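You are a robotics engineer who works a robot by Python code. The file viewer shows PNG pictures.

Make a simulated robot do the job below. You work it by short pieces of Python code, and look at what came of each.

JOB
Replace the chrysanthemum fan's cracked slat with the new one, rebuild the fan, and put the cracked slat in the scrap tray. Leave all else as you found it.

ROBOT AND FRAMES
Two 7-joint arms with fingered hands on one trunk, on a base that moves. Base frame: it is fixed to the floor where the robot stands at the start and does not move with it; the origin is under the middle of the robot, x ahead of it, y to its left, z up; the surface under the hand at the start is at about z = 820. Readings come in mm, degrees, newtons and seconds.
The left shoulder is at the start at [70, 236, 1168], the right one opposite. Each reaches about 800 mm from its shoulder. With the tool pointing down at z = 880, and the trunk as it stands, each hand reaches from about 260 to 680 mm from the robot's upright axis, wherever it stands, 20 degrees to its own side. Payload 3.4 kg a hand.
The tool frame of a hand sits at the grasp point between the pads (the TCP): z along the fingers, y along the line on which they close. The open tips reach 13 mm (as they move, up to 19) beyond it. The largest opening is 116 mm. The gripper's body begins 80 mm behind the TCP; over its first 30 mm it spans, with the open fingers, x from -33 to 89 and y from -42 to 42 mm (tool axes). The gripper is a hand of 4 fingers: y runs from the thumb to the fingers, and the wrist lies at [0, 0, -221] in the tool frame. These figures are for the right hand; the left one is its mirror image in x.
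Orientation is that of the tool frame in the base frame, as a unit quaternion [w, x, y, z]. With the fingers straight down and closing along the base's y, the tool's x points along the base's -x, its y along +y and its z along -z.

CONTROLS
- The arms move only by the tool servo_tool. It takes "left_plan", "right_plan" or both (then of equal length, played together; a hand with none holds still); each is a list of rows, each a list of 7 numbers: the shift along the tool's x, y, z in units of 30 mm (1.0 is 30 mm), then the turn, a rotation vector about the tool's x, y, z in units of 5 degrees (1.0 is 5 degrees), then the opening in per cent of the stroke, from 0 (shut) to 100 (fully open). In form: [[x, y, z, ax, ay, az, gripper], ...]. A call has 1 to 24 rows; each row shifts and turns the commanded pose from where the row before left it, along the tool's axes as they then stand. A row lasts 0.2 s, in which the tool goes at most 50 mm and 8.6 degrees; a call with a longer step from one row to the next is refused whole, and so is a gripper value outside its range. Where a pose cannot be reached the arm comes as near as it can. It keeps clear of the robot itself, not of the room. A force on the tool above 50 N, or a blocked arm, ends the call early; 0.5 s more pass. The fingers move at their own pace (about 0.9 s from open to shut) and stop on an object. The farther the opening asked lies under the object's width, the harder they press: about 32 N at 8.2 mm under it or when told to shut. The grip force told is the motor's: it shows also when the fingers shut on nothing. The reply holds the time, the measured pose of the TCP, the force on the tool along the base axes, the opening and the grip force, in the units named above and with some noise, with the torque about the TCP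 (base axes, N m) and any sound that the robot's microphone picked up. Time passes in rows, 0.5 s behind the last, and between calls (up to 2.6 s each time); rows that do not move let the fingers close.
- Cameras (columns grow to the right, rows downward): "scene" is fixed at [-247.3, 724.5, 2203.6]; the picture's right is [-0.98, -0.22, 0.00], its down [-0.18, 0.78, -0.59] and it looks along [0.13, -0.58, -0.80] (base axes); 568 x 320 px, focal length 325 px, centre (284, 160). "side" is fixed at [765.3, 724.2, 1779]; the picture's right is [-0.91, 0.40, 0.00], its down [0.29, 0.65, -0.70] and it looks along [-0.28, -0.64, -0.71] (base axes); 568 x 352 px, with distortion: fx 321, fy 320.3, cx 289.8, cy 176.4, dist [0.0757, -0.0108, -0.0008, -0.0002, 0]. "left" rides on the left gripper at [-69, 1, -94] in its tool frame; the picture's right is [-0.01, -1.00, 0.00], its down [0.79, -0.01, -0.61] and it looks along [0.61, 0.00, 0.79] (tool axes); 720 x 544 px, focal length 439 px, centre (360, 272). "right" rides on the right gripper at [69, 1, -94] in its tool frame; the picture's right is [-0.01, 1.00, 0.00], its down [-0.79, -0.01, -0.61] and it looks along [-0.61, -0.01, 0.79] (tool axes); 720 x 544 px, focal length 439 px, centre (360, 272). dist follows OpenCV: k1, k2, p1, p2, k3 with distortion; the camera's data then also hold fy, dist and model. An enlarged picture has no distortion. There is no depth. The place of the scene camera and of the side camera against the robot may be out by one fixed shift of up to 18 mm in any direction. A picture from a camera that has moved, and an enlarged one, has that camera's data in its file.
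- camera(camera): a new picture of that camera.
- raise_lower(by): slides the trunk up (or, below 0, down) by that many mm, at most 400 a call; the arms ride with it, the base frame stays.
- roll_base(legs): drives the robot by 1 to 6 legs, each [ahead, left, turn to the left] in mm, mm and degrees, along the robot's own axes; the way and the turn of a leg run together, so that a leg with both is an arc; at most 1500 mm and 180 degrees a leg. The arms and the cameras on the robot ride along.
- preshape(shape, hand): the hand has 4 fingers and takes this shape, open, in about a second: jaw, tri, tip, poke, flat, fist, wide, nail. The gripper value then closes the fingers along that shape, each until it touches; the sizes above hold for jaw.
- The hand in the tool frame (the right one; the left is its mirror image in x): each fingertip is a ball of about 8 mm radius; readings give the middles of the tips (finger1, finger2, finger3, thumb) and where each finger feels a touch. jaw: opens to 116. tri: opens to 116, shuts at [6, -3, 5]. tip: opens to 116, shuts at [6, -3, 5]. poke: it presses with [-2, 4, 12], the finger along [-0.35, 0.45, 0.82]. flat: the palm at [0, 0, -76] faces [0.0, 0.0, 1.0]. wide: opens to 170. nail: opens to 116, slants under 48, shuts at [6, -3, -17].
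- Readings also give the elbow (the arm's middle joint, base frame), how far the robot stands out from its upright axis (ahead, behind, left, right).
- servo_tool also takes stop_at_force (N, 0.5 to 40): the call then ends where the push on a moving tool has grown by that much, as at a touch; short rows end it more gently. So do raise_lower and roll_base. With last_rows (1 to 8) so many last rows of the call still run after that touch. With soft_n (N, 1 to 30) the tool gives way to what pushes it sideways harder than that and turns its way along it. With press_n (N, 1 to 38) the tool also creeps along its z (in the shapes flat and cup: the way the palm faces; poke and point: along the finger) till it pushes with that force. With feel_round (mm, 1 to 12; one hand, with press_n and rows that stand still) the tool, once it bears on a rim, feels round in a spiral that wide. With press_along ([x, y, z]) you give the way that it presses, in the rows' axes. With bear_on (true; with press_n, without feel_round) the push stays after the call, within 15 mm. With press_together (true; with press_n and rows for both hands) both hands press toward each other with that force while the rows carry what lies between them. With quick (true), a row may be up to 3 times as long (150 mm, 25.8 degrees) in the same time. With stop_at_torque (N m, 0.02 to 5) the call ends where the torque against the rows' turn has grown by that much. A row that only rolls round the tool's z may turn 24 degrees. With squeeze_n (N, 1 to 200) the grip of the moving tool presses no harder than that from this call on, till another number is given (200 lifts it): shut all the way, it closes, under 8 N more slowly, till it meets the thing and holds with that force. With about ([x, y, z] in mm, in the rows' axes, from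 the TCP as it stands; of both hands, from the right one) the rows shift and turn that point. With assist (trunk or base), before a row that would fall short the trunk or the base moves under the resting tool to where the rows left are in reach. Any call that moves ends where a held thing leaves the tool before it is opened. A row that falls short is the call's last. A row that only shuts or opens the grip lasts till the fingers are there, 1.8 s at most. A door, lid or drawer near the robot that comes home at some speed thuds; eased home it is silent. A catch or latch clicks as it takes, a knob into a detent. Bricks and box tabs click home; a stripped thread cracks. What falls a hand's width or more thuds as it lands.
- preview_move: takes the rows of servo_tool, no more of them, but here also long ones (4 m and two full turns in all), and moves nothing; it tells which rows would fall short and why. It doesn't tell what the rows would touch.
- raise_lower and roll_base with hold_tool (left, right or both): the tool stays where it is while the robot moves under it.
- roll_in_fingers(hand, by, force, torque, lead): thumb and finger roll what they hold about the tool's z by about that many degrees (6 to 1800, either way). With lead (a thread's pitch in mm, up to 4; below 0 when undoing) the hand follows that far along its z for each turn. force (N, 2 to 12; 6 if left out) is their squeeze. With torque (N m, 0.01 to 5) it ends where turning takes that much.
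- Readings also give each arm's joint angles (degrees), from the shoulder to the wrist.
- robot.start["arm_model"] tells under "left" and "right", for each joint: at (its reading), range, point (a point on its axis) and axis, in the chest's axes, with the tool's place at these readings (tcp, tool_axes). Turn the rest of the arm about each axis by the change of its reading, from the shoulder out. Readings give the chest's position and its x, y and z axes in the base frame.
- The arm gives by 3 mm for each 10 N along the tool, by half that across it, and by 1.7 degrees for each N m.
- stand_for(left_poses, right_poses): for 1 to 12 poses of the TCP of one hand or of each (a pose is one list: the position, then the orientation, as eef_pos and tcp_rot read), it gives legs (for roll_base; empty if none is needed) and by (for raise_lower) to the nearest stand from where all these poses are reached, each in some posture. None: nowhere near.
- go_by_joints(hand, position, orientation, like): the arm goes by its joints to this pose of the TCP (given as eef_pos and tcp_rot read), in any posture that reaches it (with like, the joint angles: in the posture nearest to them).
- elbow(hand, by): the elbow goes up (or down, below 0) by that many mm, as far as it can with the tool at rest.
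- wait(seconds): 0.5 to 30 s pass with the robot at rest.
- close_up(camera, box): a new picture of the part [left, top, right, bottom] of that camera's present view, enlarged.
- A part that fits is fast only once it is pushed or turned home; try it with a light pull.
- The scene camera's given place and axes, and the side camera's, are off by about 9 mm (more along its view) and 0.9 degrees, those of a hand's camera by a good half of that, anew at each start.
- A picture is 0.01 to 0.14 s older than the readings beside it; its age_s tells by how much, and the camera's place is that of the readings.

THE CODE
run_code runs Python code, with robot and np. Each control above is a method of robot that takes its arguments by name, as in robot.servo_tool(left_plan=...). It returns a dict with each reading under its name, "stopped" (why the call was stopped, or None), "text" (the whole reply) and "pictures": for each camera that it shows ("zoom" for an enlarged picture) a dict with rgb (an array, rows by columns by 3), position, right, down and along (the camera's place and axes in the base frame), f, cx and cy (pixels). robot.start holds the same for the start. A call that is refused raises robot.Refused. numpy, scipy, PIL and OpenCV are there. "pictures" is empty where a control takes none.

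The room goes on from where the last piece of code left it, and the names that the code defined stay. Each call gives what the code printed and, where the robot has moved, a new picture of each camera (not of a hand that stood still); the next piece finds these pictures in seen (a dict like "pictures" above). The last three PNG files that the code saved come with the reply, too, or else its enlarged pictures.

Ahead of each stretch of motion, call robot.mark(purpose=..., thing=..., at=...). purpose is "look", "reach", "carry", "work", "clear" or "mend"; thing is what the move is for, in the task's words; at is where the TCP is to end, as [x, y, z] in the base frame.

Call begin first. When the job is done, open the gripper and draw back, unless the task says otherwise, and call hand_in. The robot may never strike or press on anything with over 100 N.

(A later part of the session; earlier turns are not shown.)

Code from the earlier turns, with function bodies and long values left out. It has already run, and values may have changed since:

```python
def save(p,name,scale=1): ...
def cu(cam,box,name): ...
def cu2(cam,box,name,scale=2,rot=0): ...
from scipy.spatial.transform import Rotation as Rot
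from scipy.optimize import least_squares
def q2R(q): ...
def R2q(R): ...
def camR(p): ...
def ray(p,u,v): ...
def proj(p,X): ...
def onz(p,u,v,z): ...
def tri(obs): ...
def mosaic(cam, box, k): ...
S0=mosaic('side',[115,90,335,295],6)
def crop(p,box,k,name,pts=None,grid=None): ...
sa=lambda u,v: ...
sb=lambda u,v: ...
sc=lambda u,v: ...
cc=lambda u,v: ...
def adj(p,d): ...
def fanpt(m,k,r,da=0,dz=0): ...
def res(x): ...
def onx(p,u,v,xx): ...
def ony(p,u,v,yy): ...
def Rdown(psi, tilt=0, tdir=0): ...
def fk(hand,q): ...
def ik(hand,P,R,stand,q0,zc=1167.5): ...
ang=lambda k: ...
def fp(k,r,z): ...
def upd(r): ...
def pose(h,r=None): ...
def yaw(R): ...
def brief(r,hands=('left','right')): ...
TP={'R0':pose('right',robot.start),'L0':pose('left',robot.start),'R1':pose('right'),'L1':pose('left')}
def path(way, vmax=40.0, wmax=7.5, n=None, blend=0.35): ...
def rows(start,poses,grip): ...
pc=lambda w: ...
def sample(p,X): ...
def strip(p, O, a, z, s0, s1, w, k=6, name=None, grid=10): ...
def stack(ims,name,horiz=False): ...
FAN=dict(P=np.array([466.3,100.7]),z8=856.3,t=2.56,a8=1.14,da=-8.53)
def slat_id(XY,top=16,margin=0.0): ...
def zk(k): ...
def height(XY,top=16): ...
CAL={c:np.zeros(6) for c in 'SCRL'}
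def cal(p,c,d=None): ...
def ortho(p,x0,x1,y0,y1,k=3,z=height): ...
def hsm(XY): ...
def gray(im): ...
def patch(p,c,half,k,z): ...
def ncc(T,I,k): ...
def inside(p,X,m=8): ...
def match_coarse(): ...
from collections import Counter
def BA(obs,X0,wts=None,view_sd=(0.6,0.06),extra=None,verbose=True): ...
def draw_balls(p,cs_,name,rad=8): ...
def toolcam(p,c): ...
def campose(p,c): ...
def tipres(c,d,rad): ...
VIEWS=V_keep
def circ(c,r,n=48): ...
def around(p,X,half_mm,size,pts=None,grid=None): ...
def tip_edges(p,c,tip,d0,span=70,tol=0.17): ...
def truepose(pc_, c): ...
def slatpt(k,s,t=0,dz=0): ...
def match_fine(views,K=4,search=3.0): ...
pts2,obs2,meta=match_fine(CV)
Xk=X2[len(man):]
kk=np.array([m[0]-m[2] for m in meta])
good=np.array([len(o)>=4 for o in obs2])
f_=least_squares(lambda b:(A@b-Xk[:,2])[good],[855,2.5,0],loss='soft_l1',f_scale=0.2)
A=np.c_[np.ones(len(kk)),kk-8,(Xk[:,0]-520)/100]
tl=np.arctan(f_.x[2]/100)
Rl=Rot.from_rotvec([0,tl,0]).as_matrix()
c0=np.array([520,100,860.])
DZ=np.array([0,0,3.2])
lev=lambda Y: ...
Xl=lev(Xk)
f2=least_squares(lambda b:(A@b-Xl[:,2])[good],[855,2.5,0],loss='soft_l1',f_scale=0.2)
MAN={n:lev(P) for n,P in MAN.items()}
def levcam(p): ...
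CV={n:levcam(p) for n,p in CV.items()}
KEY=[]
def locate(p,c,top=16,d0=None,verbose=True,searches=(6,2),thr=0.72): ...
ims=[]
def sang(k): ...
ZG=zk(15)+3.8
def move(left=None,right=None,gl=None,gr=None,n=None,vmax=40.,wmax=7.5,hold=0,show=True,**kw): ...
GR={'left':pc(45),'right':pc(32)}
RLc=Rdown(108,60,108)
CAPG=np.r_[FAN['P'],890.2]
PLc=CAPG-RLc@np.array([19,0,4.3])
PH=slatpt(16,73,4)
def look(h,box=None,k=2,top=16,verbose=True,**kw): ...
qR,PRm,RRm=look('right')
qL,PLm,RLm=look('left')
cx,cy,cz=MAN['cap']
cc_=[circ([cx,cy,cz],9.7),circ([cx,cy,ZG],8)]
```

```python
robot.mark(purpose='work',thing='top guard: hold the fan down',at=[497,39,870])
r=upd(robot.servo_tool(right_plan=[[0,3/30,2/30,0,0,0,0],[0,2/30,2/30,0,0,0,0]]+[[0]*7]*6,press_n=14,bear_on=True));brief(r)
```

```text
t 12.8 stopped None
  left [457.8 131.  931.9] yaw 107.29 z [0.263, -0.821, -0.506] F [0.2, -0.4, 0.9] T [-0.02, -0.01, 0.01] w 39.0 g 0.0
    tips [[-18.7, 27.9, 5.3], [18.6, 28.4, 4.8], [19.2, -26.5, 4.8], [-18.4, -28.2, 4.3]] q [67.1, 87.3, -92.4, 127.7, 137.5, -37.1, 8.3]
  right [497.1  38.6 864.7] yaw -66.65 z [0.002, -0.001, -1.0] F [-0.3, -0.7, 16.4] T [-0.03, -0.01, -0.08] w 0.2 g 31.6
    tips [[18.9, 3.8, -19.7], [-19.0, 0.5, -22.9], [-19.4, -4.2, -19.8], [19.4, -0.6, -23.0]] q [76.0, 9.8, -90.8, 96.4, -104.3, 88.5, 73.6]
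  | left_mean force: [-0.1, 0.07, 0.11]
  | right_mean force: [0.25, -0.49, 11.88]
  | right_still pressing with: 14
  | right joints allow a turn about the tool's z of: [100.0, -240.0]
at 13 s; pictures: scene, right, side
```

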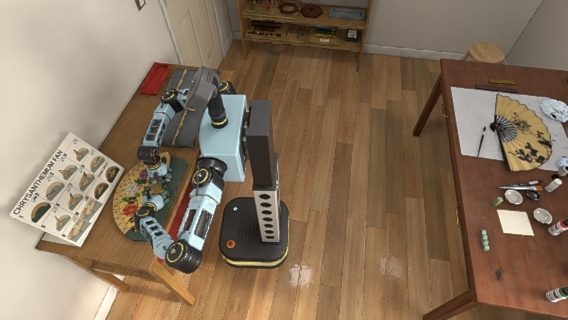

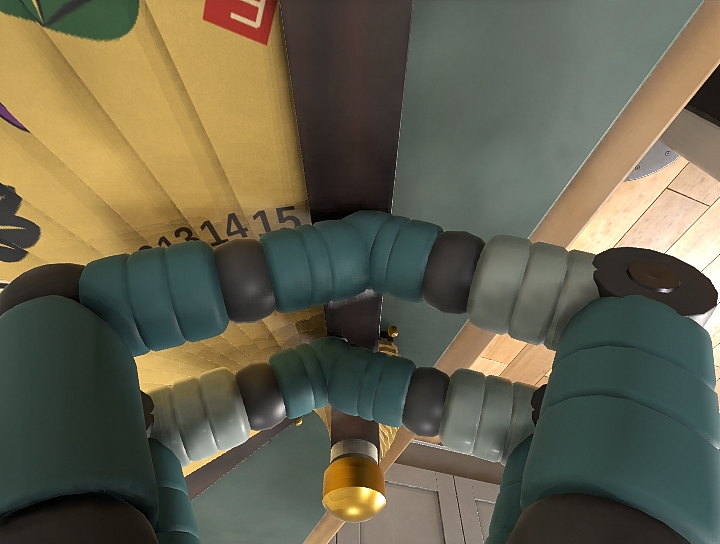

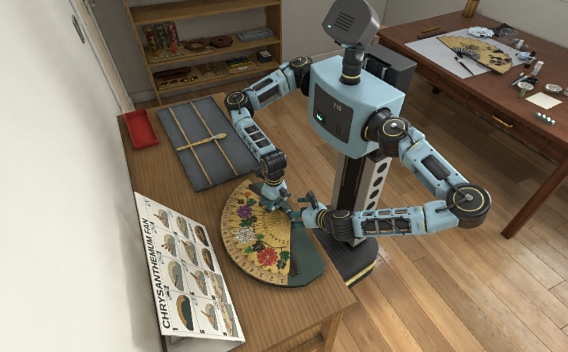

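```python
def rel(h,dP,dR=None,n=None,g=None,hold=0,show=True,vmax=30.,via=None,**kw):
    # shift by dP (base axes) and turn by dR from the pose as it stands
    P,R=pose(h);R2=R if dR is None else dR@R
    way=([(P+v,R) for v in via] if via else [])+[(P+np.asarray(dP,float),R2)]
    return move(**{h:way,'g'+h[0]:g},n=n,hold=hold,show=show,vmax=vmax,**kw)
qL,PLm,RLm=look('left')
CAPG=np.r_[FAN['P'],890.6]
d=CAPG-(PLm+RLm@np.array([19,0.3,4.5]));print(d)
robot.mark(purpose='reach',thing='cap',at=(pose('left')[0]+d).tolist())
r=rel('left',d,n=5,g=pc(34))
qL,PLm,RLm=look('left');print('cap in left tool',RLm.T@(CAPG-PLm))
z1=cu2('left',[240,200,480,380],'a.png',1.5);z2=cu2('right',[230,400,480,544],'b.png',1.5)
```

```text
locate L n 50 inl 42 med 0.10 d [-3.21 -1.89 -2.62  0.16 -0.57  0.21]
left model [457.63 131.13 933.82] yaw 108.35 | -read [-0.17  0.13  1.92] [-0.09  0.64 -0.02] | given-read [-1.88  0.77  0.38] [-0.11 -0.01 -0.05]
[ 12.04 -33.13 -24.57]
t 14.8 stopped None
  left [467.9  98.4 909.1] yaw 107.36 z [0.262, -0.821, -0.507] F [0.1, 0.3, 0.1] T [0.0, -0.01, 0.01] w 35.3 g 0.1
    tips [[-19.0, 24.5, 4.6], [18.9, 24.6, 5.0], [18.4, -25.0, 4.0], [-18.6, -25.4, 3.7]] q [65.0, 79.5, -94.1, 126.3, 131.8, -30.4, 12.6]
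  | right_still pressing with: 14
  | left joints allow a turn about the tool's z of: [190.0, -180.0]
locate L n 34 inl 22 med 0.11 d [-1.83 -1.5  -3.52  0.37 -0.64  0.32]
left model [468.74  97.83 910.77] yaw 108.51 | -read [ 0.84 -0.57  1.67] [0.01 0.69 0.05] | given-read [ 0.95 -0.54 -0.41] [-0.18 -0.12 -0.05]
cap in left tool [20.22  1.28  5.44]
at 20 s; pictures: scene, left, side, a.png, b.png
```

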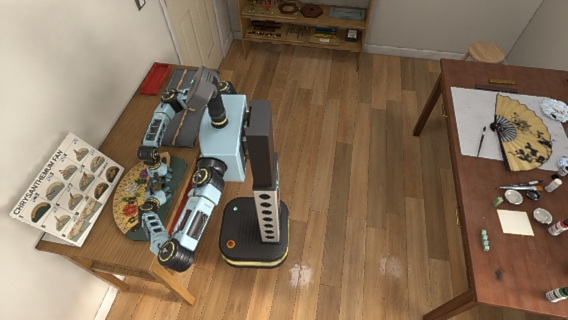

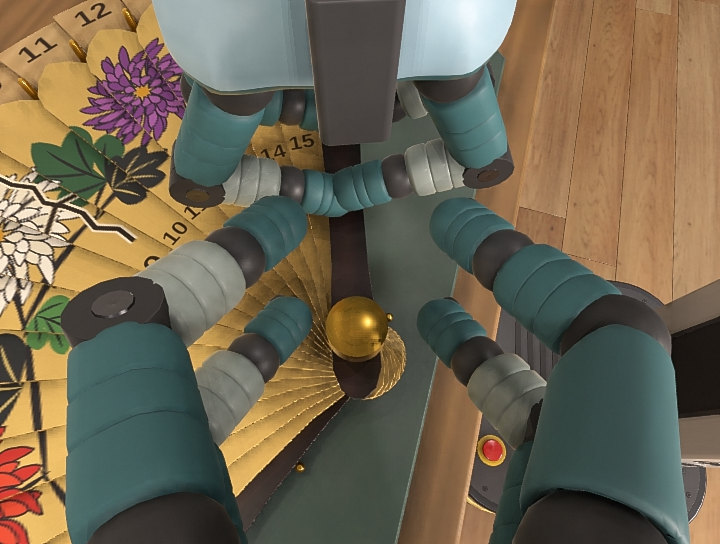

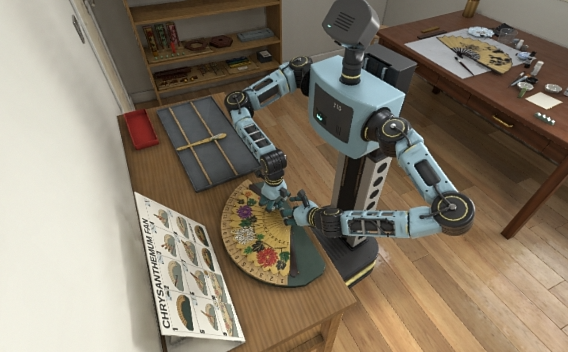

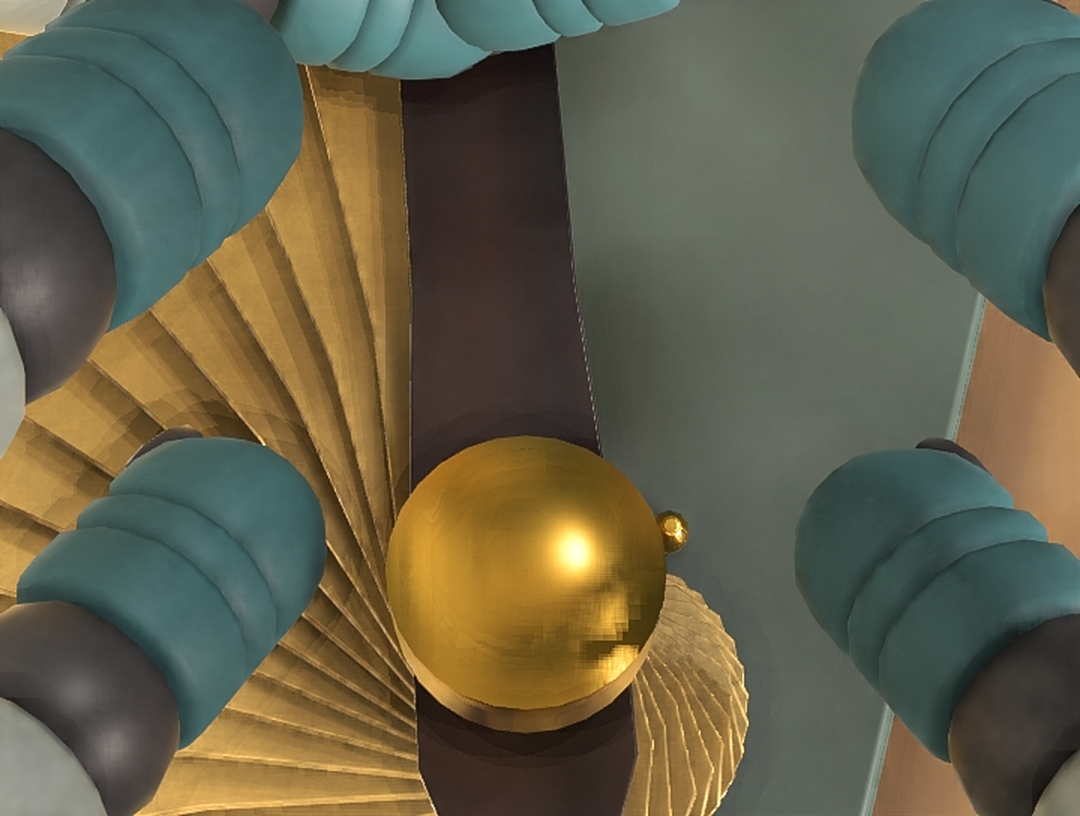

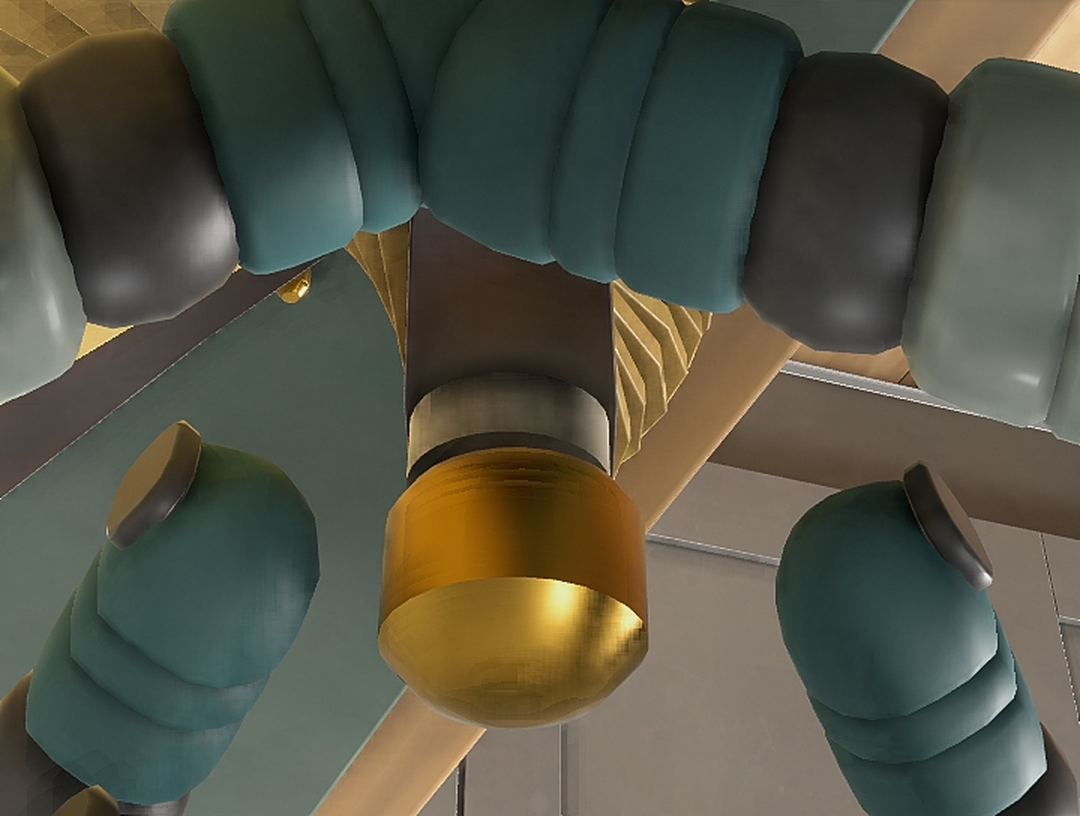

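```python
P,R=pose('left');d=R[:,1]*2.4+2.0*np.array([np.cos(np.radians(108)),np.sin(np.radians(108)),0])+[0,0,0.2]
robot.mark(purpose='reach',thing='cap',at=(P+d).tolist())
pl=[list(np.r_[R.T@d/30,0,0,0,pc(30)]),[0]*6+[pc(24)],[0]*6+[0],[0]*6+[0],[0]*6+[0]]
r=upd(robot.servo_tool(left_plan=[[float(v) for v in a] for a in pl],squeeze_n=25));GR['left']=0;brief(r)
z1=cu2('left',[240,200,480,380],'a.png',1.5);z2=cu2('right',[230,400,480,544],'b.png',1.5)
Lcap=mosaic('left',[0,0,720,544],2);LcapZ=robot.close_up(camera='left',box=[270,250,450,386])['pictures']['zoom'];POSE_CAP=pose('left')
```

```text
t 23.6 stopped None
  left [469.3 105.2 908.8] yaw 107.47 z [0.269, -0.824, -0.498] F [-4.7, 11.1, 1.5] T [-0.1, -0.21, 0.06] w 0.0 g 24.9
    tips [[-18.3, 5.3, 6.5], [18.6, 4.5, 0.2], [19.5, -2.4, -2.5], [-19.4, 2.8, -0.2]] q [64.2, 80.2, -93.4, 125.5, 134.4, -31.1, 9.7]
  right [498.6  36.6 865.8] yaw -66.90 z [0.004, -0.005, -1.0] F [5.4, -10.1, 15.5] T [0.0, 0.07, -0.05] w 0.2 g 31.8
    tips [[19.1, 4.2, -19.2], [-19.0, 0.5, -22.9], [-19.9, -5.5, -19.6], [19.4, -0.6, -23.0]] q [76.0, 10.4, -90.7, 96.7, -104.3, 88.5, 73.4]
  | left_mean force: [-1.18, 3.18, -0.18]
  | left_touch: [-, [17.5, 6.6, 6.7], [17.2, -3.1, 4.1], -]
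  | right_mean force: [1.25, -2.58, 14.57]
  | right_still pressing with: 14
  | left joints allow a turn about the tool's z of: [190.0, -180.0]
at 28 s; pictures: scene, left, side, a.png, b.png
```

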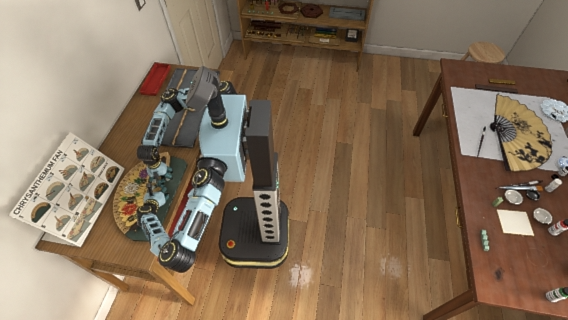

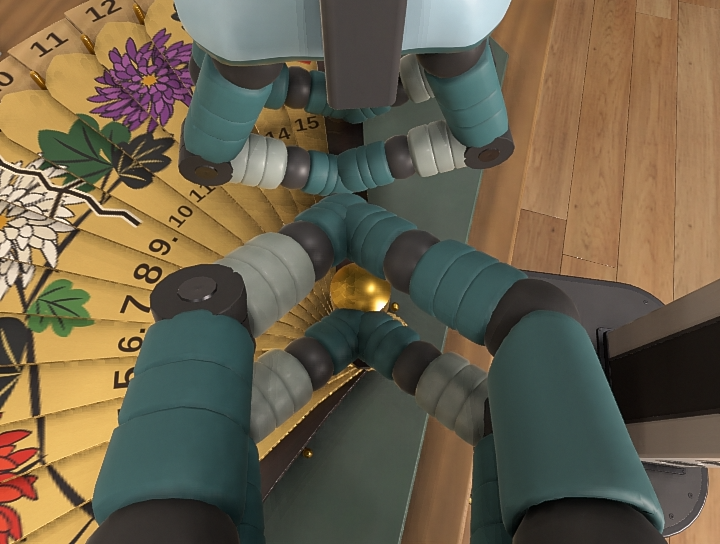

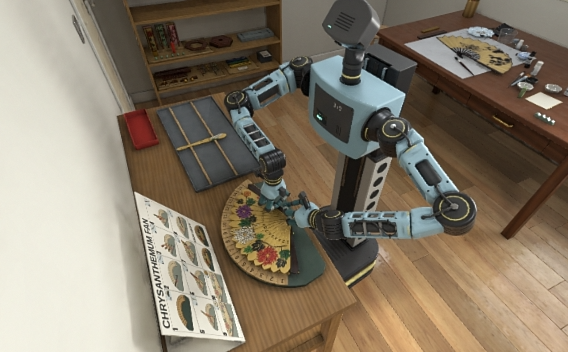

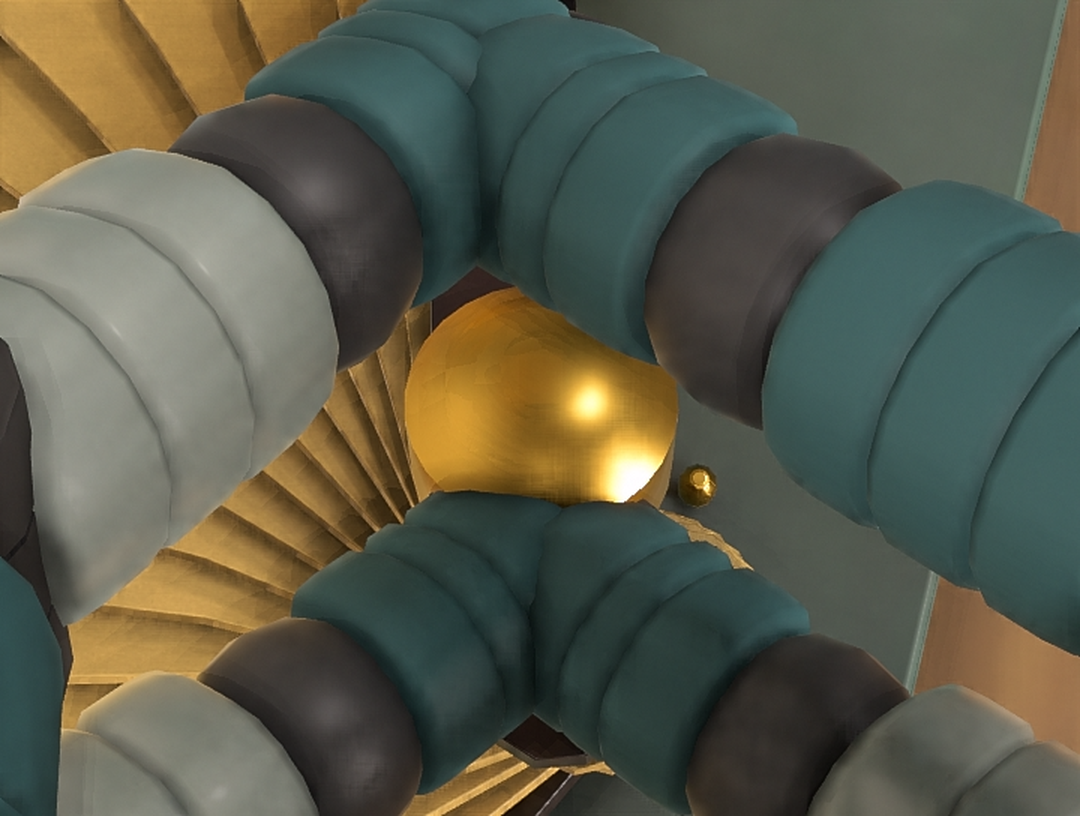

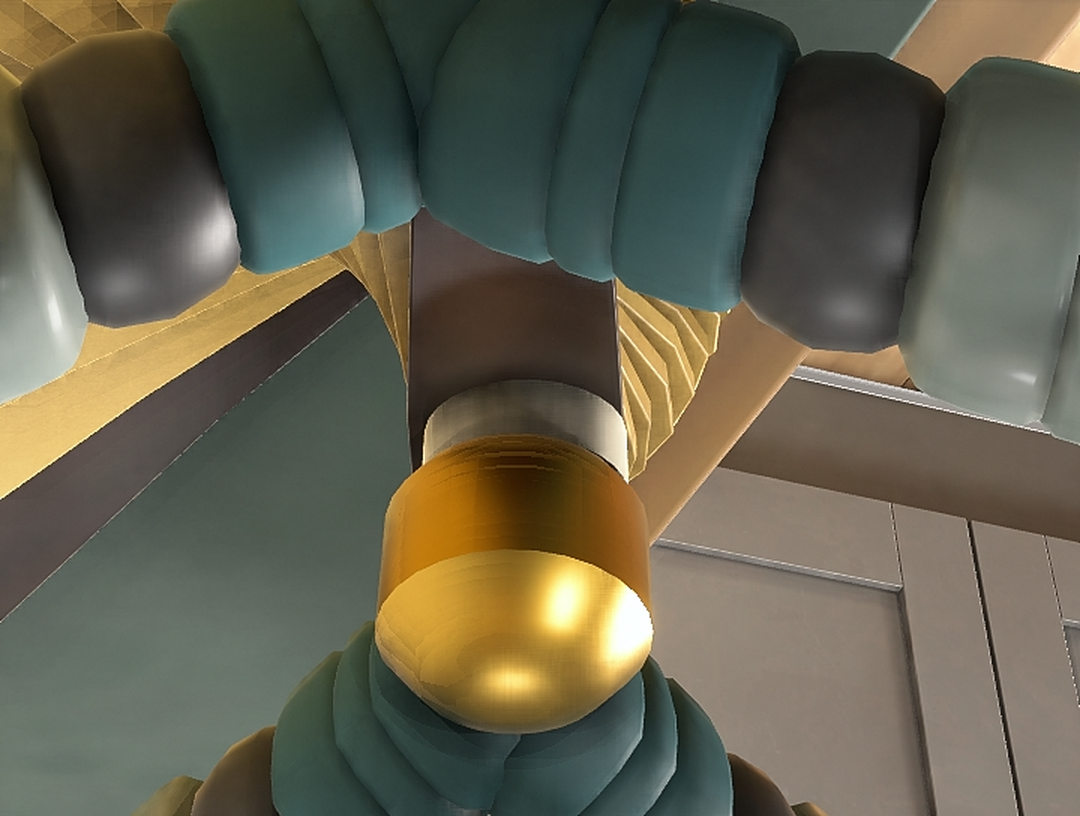

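```python
cu2('side',[215,175,330,290],'a.png',2.5);cu2('scene',[105,150,195,240],'b.png',2.5);save(Lcap,'c.png')
```

```text
at 28 s; pictures: a.png, b.png, c.png
```

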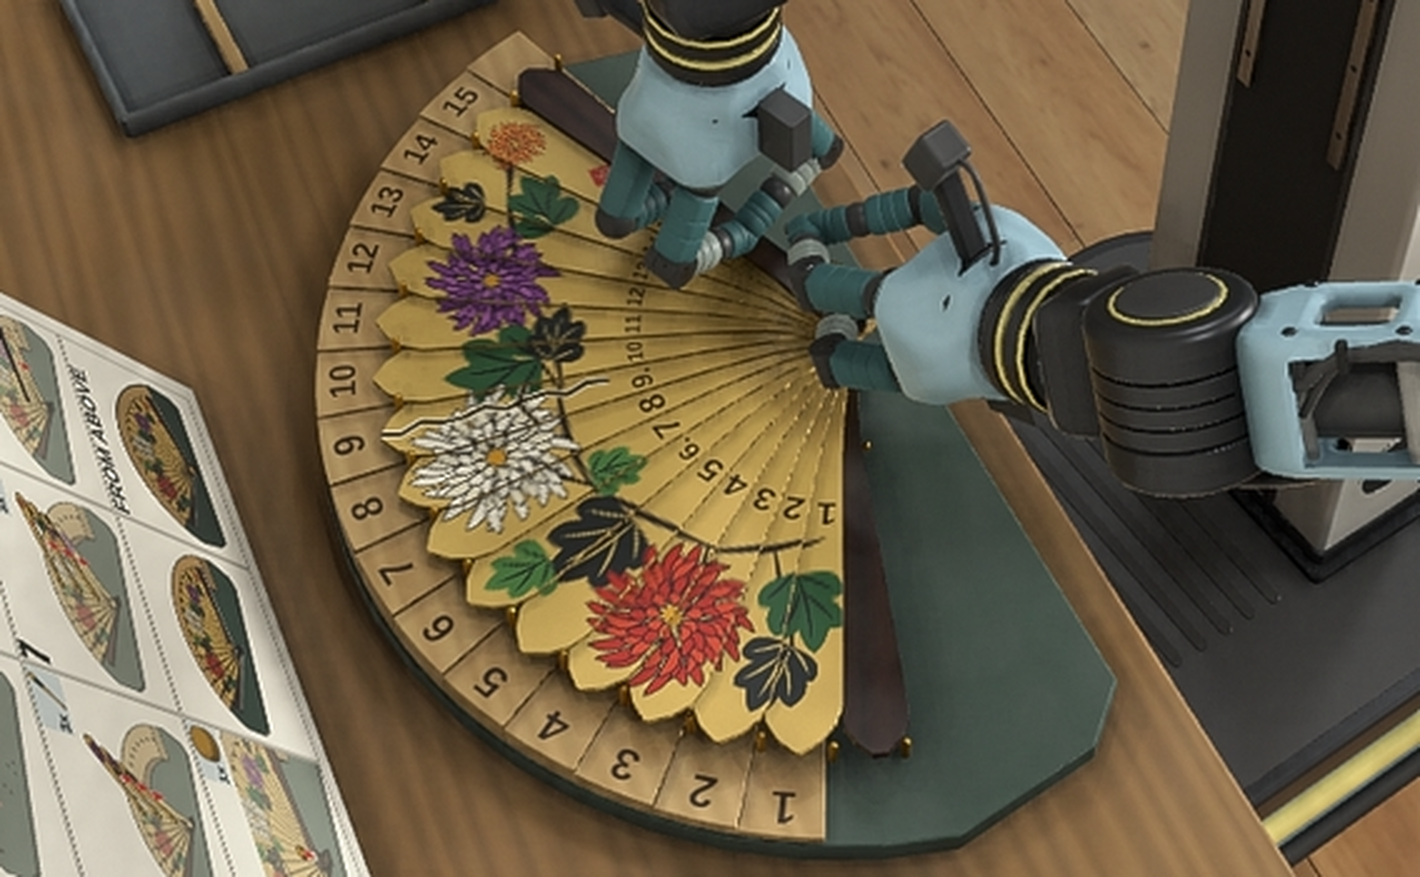

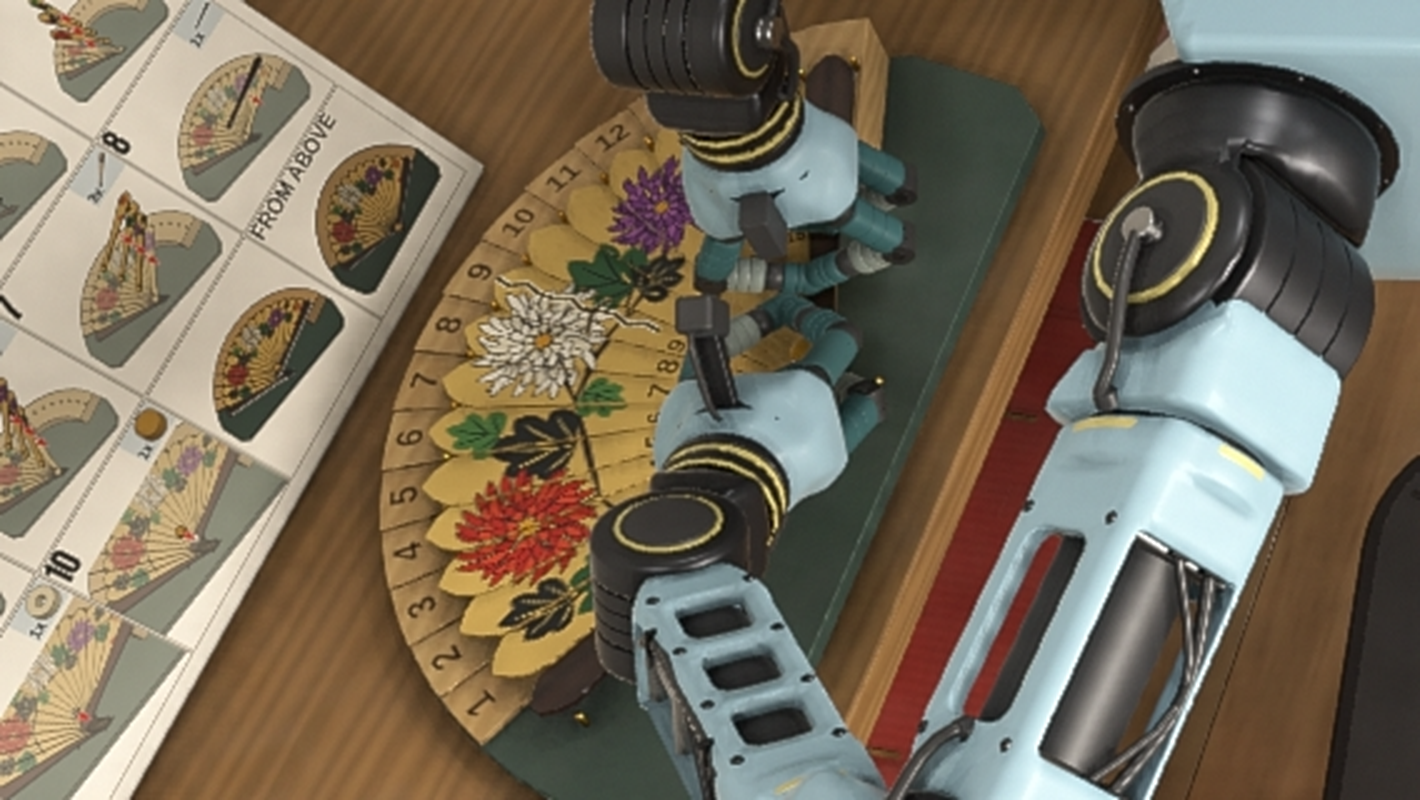

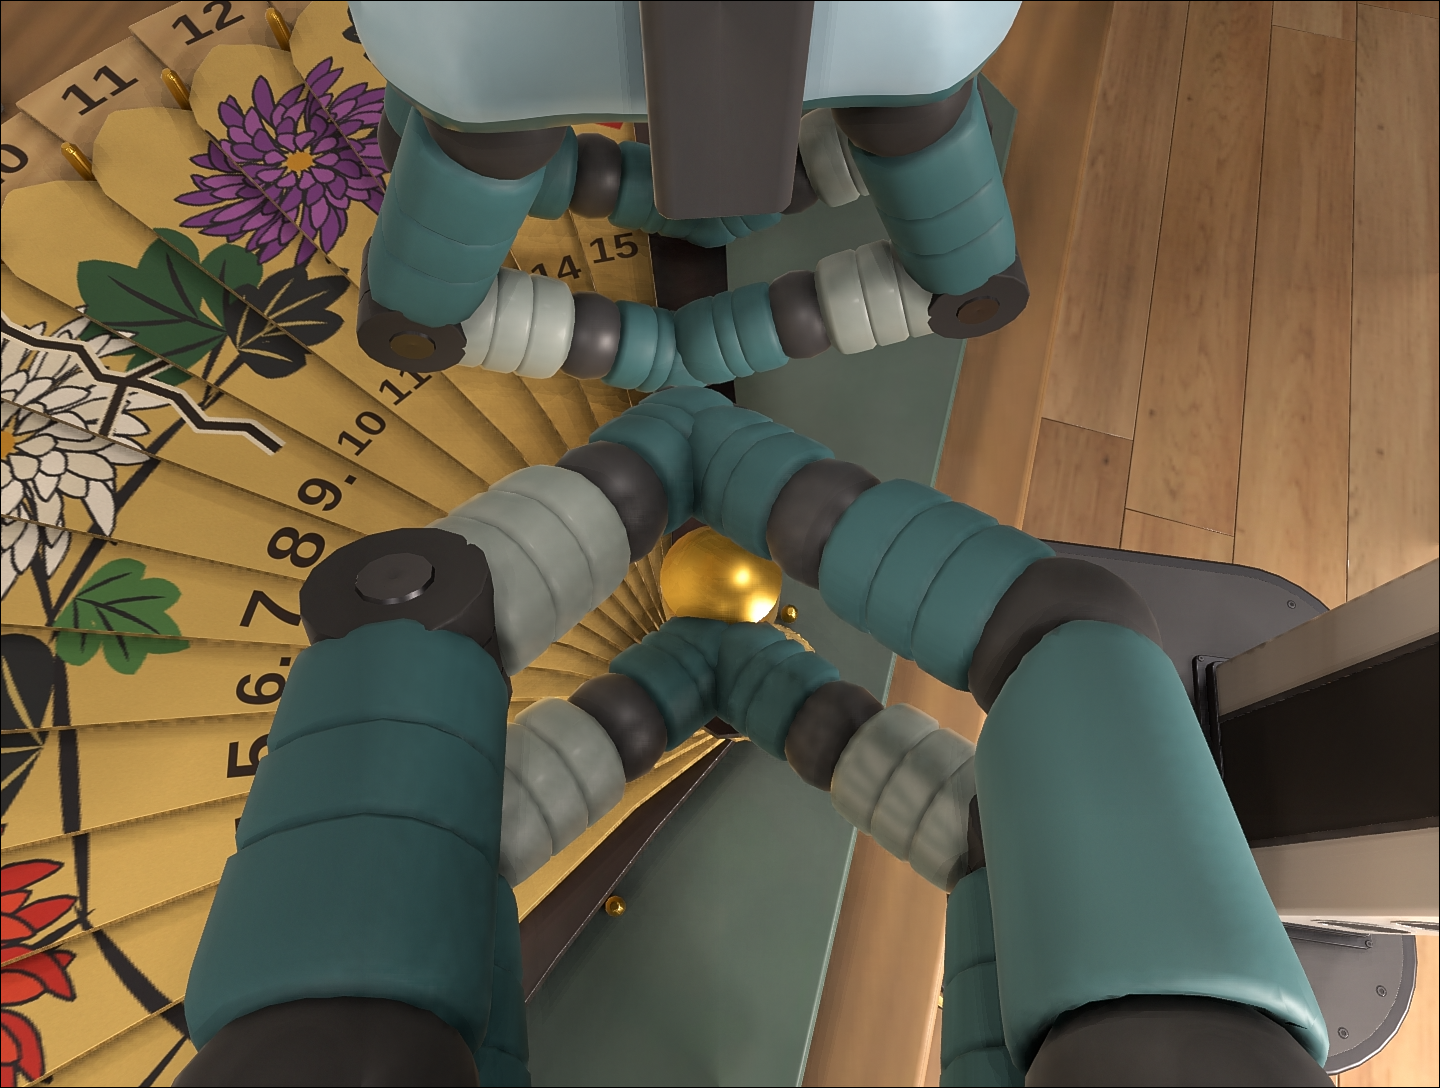

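```python
robot.mark(purpose='mend',thing='fan: let go of the cap so that it settles',at=pose('left')[0].tolist())
P,R=pose('left');back=R.T@(np.array([np.cos(np.radians(108)),np.sin(np.radians(108)),0]))
pl=[list(np.r_[back*b/30,0,0,0,g]) for b,g in zip([2,2,2,2,2,2,2,1,0],[0,0,0,2,6,12,18,25,30])]
r=upd(robot.servo_tool(left_plan=[[float(v) for v in a] for a in pl]));GR['left']=30;brief(r)
cu2('side',[215,175,330,290],'a.png',2.5);cu2('scene',[105,150,195,240],'b.png',2.5)
```

```text
t 29.8 stopped None
  left [465.8 114.  909.1] yaw 107.70 z [0.262, -0.825, -0.501] F [-0.5, -0.1, 0.0] T [0.0, -0.02, 0.0] w 35.2 g 0.1
    tips [[-18.9, 24.6, 4.8], [18.8, 25.2, 4.1], [19.4, -25.0, 5.6], [-18.9, -24.9, 4.4]] q [63.6, 81.9, -92.7, 125.0, 136.3, -33.0, 7.3]
  right [496.9  39.2 866.6] yaw -66.59 z [0.005, -0.003, -1.0] F [1.6, -3.1, 13.7] T [-0.08, -0.03, -0.03] w 0.2 g 31.9
    tips [[19.0, 4.2, -18.6], [-19.0, 0.5, -22.9], [-18.7, -5.2, -19.5], [19.4, -0.6, -23.0]] q [76.0, 9.9, -90.7, 96.4, -104.3, 88.6, 73.6]
  | right_still pressing with: 14
  | left joints allow a turn about the tool's z of: [180.0, -170.0]
at 30 s; pictures: scene, left, side, a.png, b.png
```

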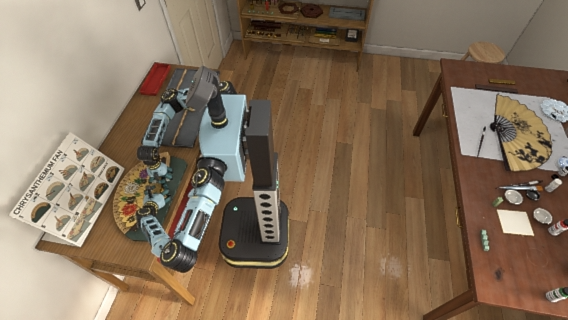

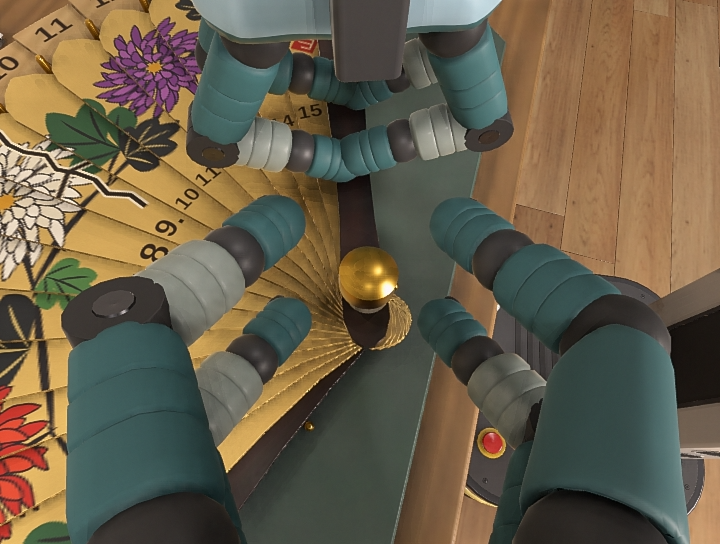

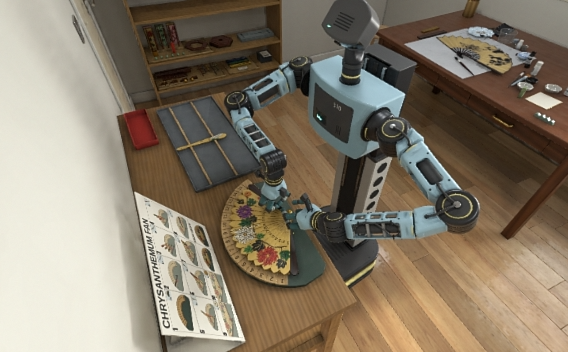

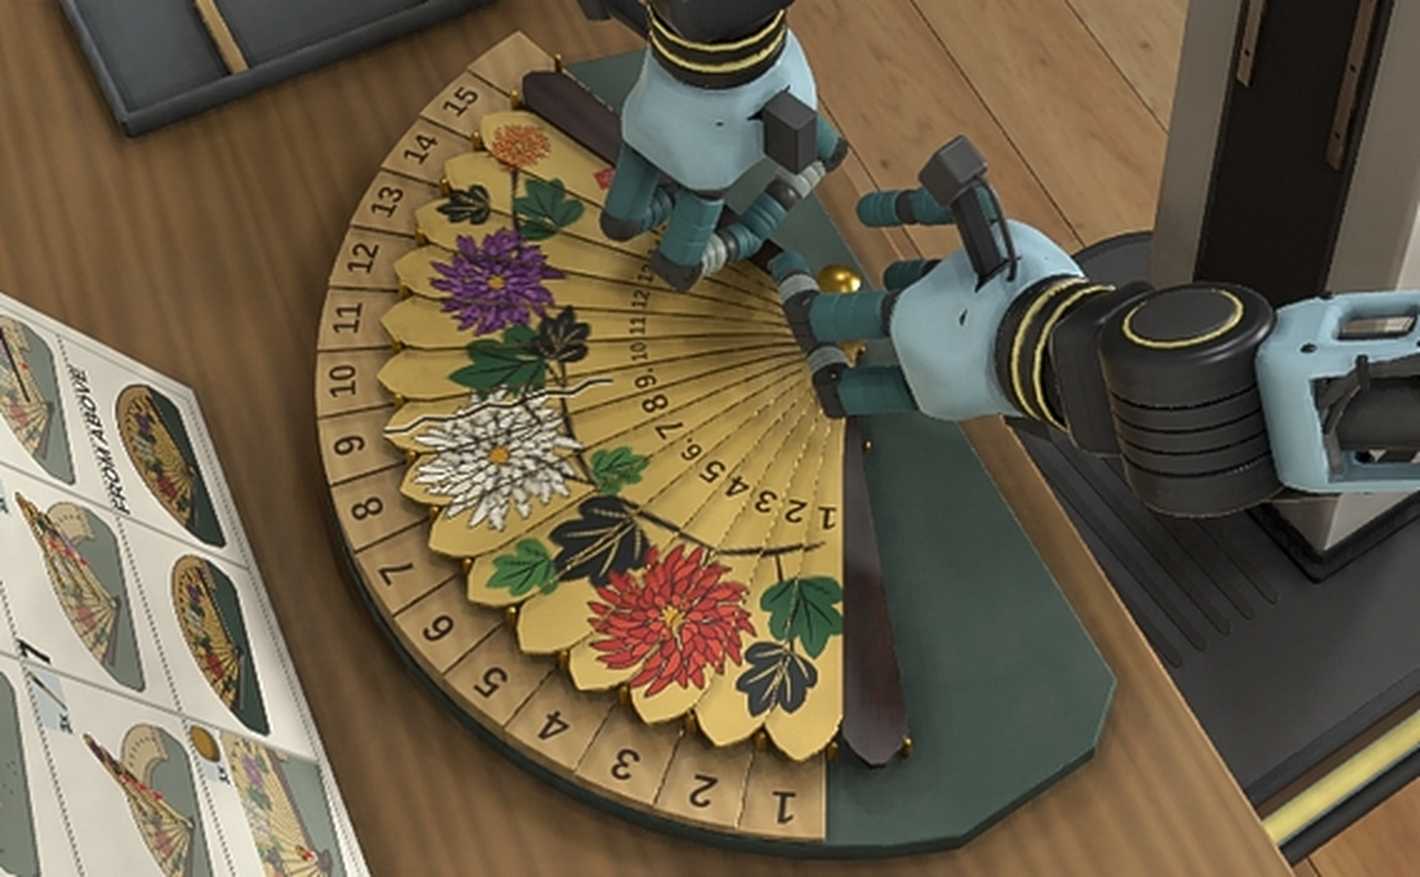

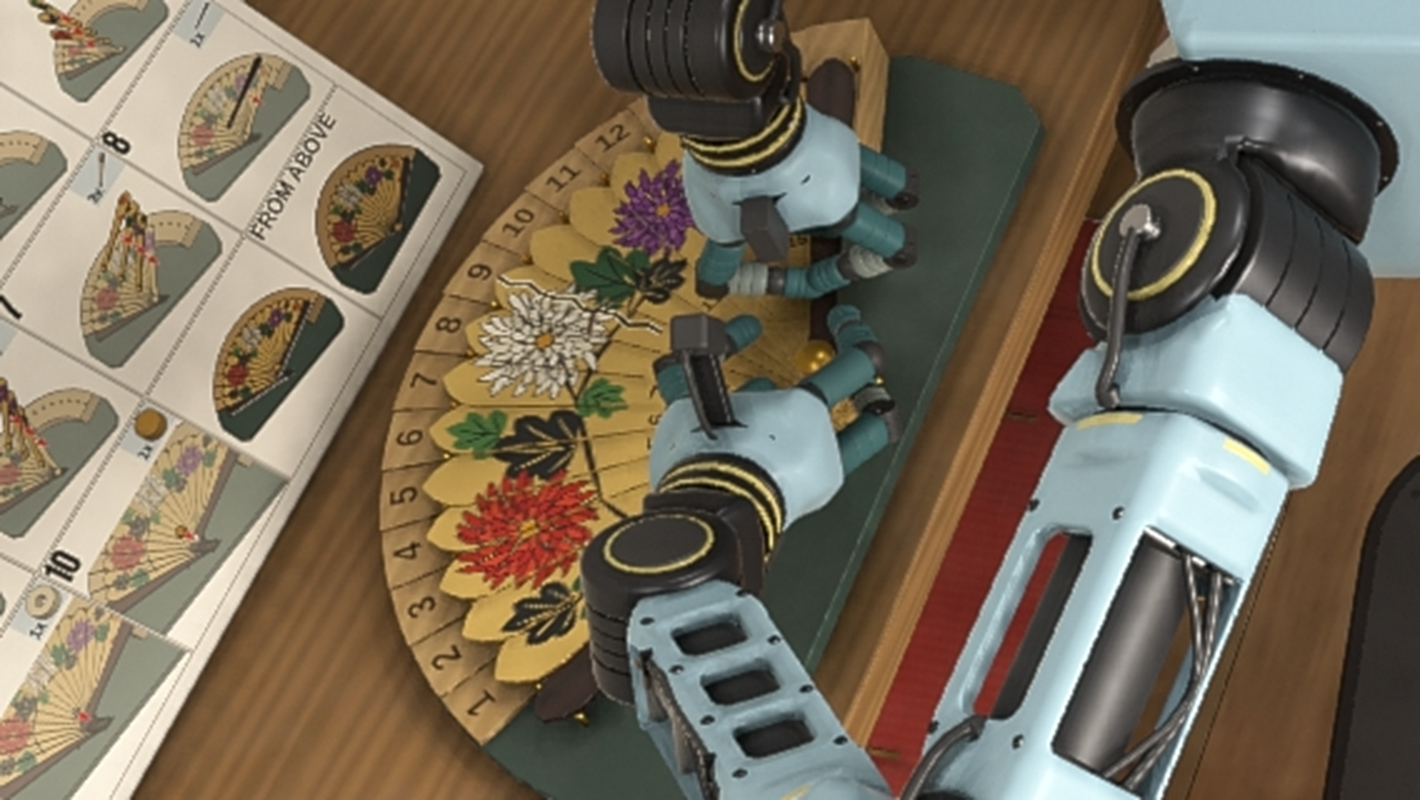

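```python
def sidecmp(name='a.png',box=[660,820,1130,1150],k=2):
    Sn=mosaic('side',[215,175,330,290],6)
    dx,dy=Sn['cx']-S0['cx'],Sn['cy']-S0['cy']
    b2=[box[0]+dx,box[1]+dy,box[2]+dx,box[3]+dy]
    stack([crop(S0,box,k,None),crop(Sn,b2,k,None)],name);return Sn
Sn=sidecmp('a.png',[690,930,1130,1150],3.2)
cu2('scene',[110,190,160,235],'b.png',2.5)
cu2('right',[150,280,520,544],'c.png',2)
```

```text
at 30 s; pictures: a.png, b.png, c.png
```

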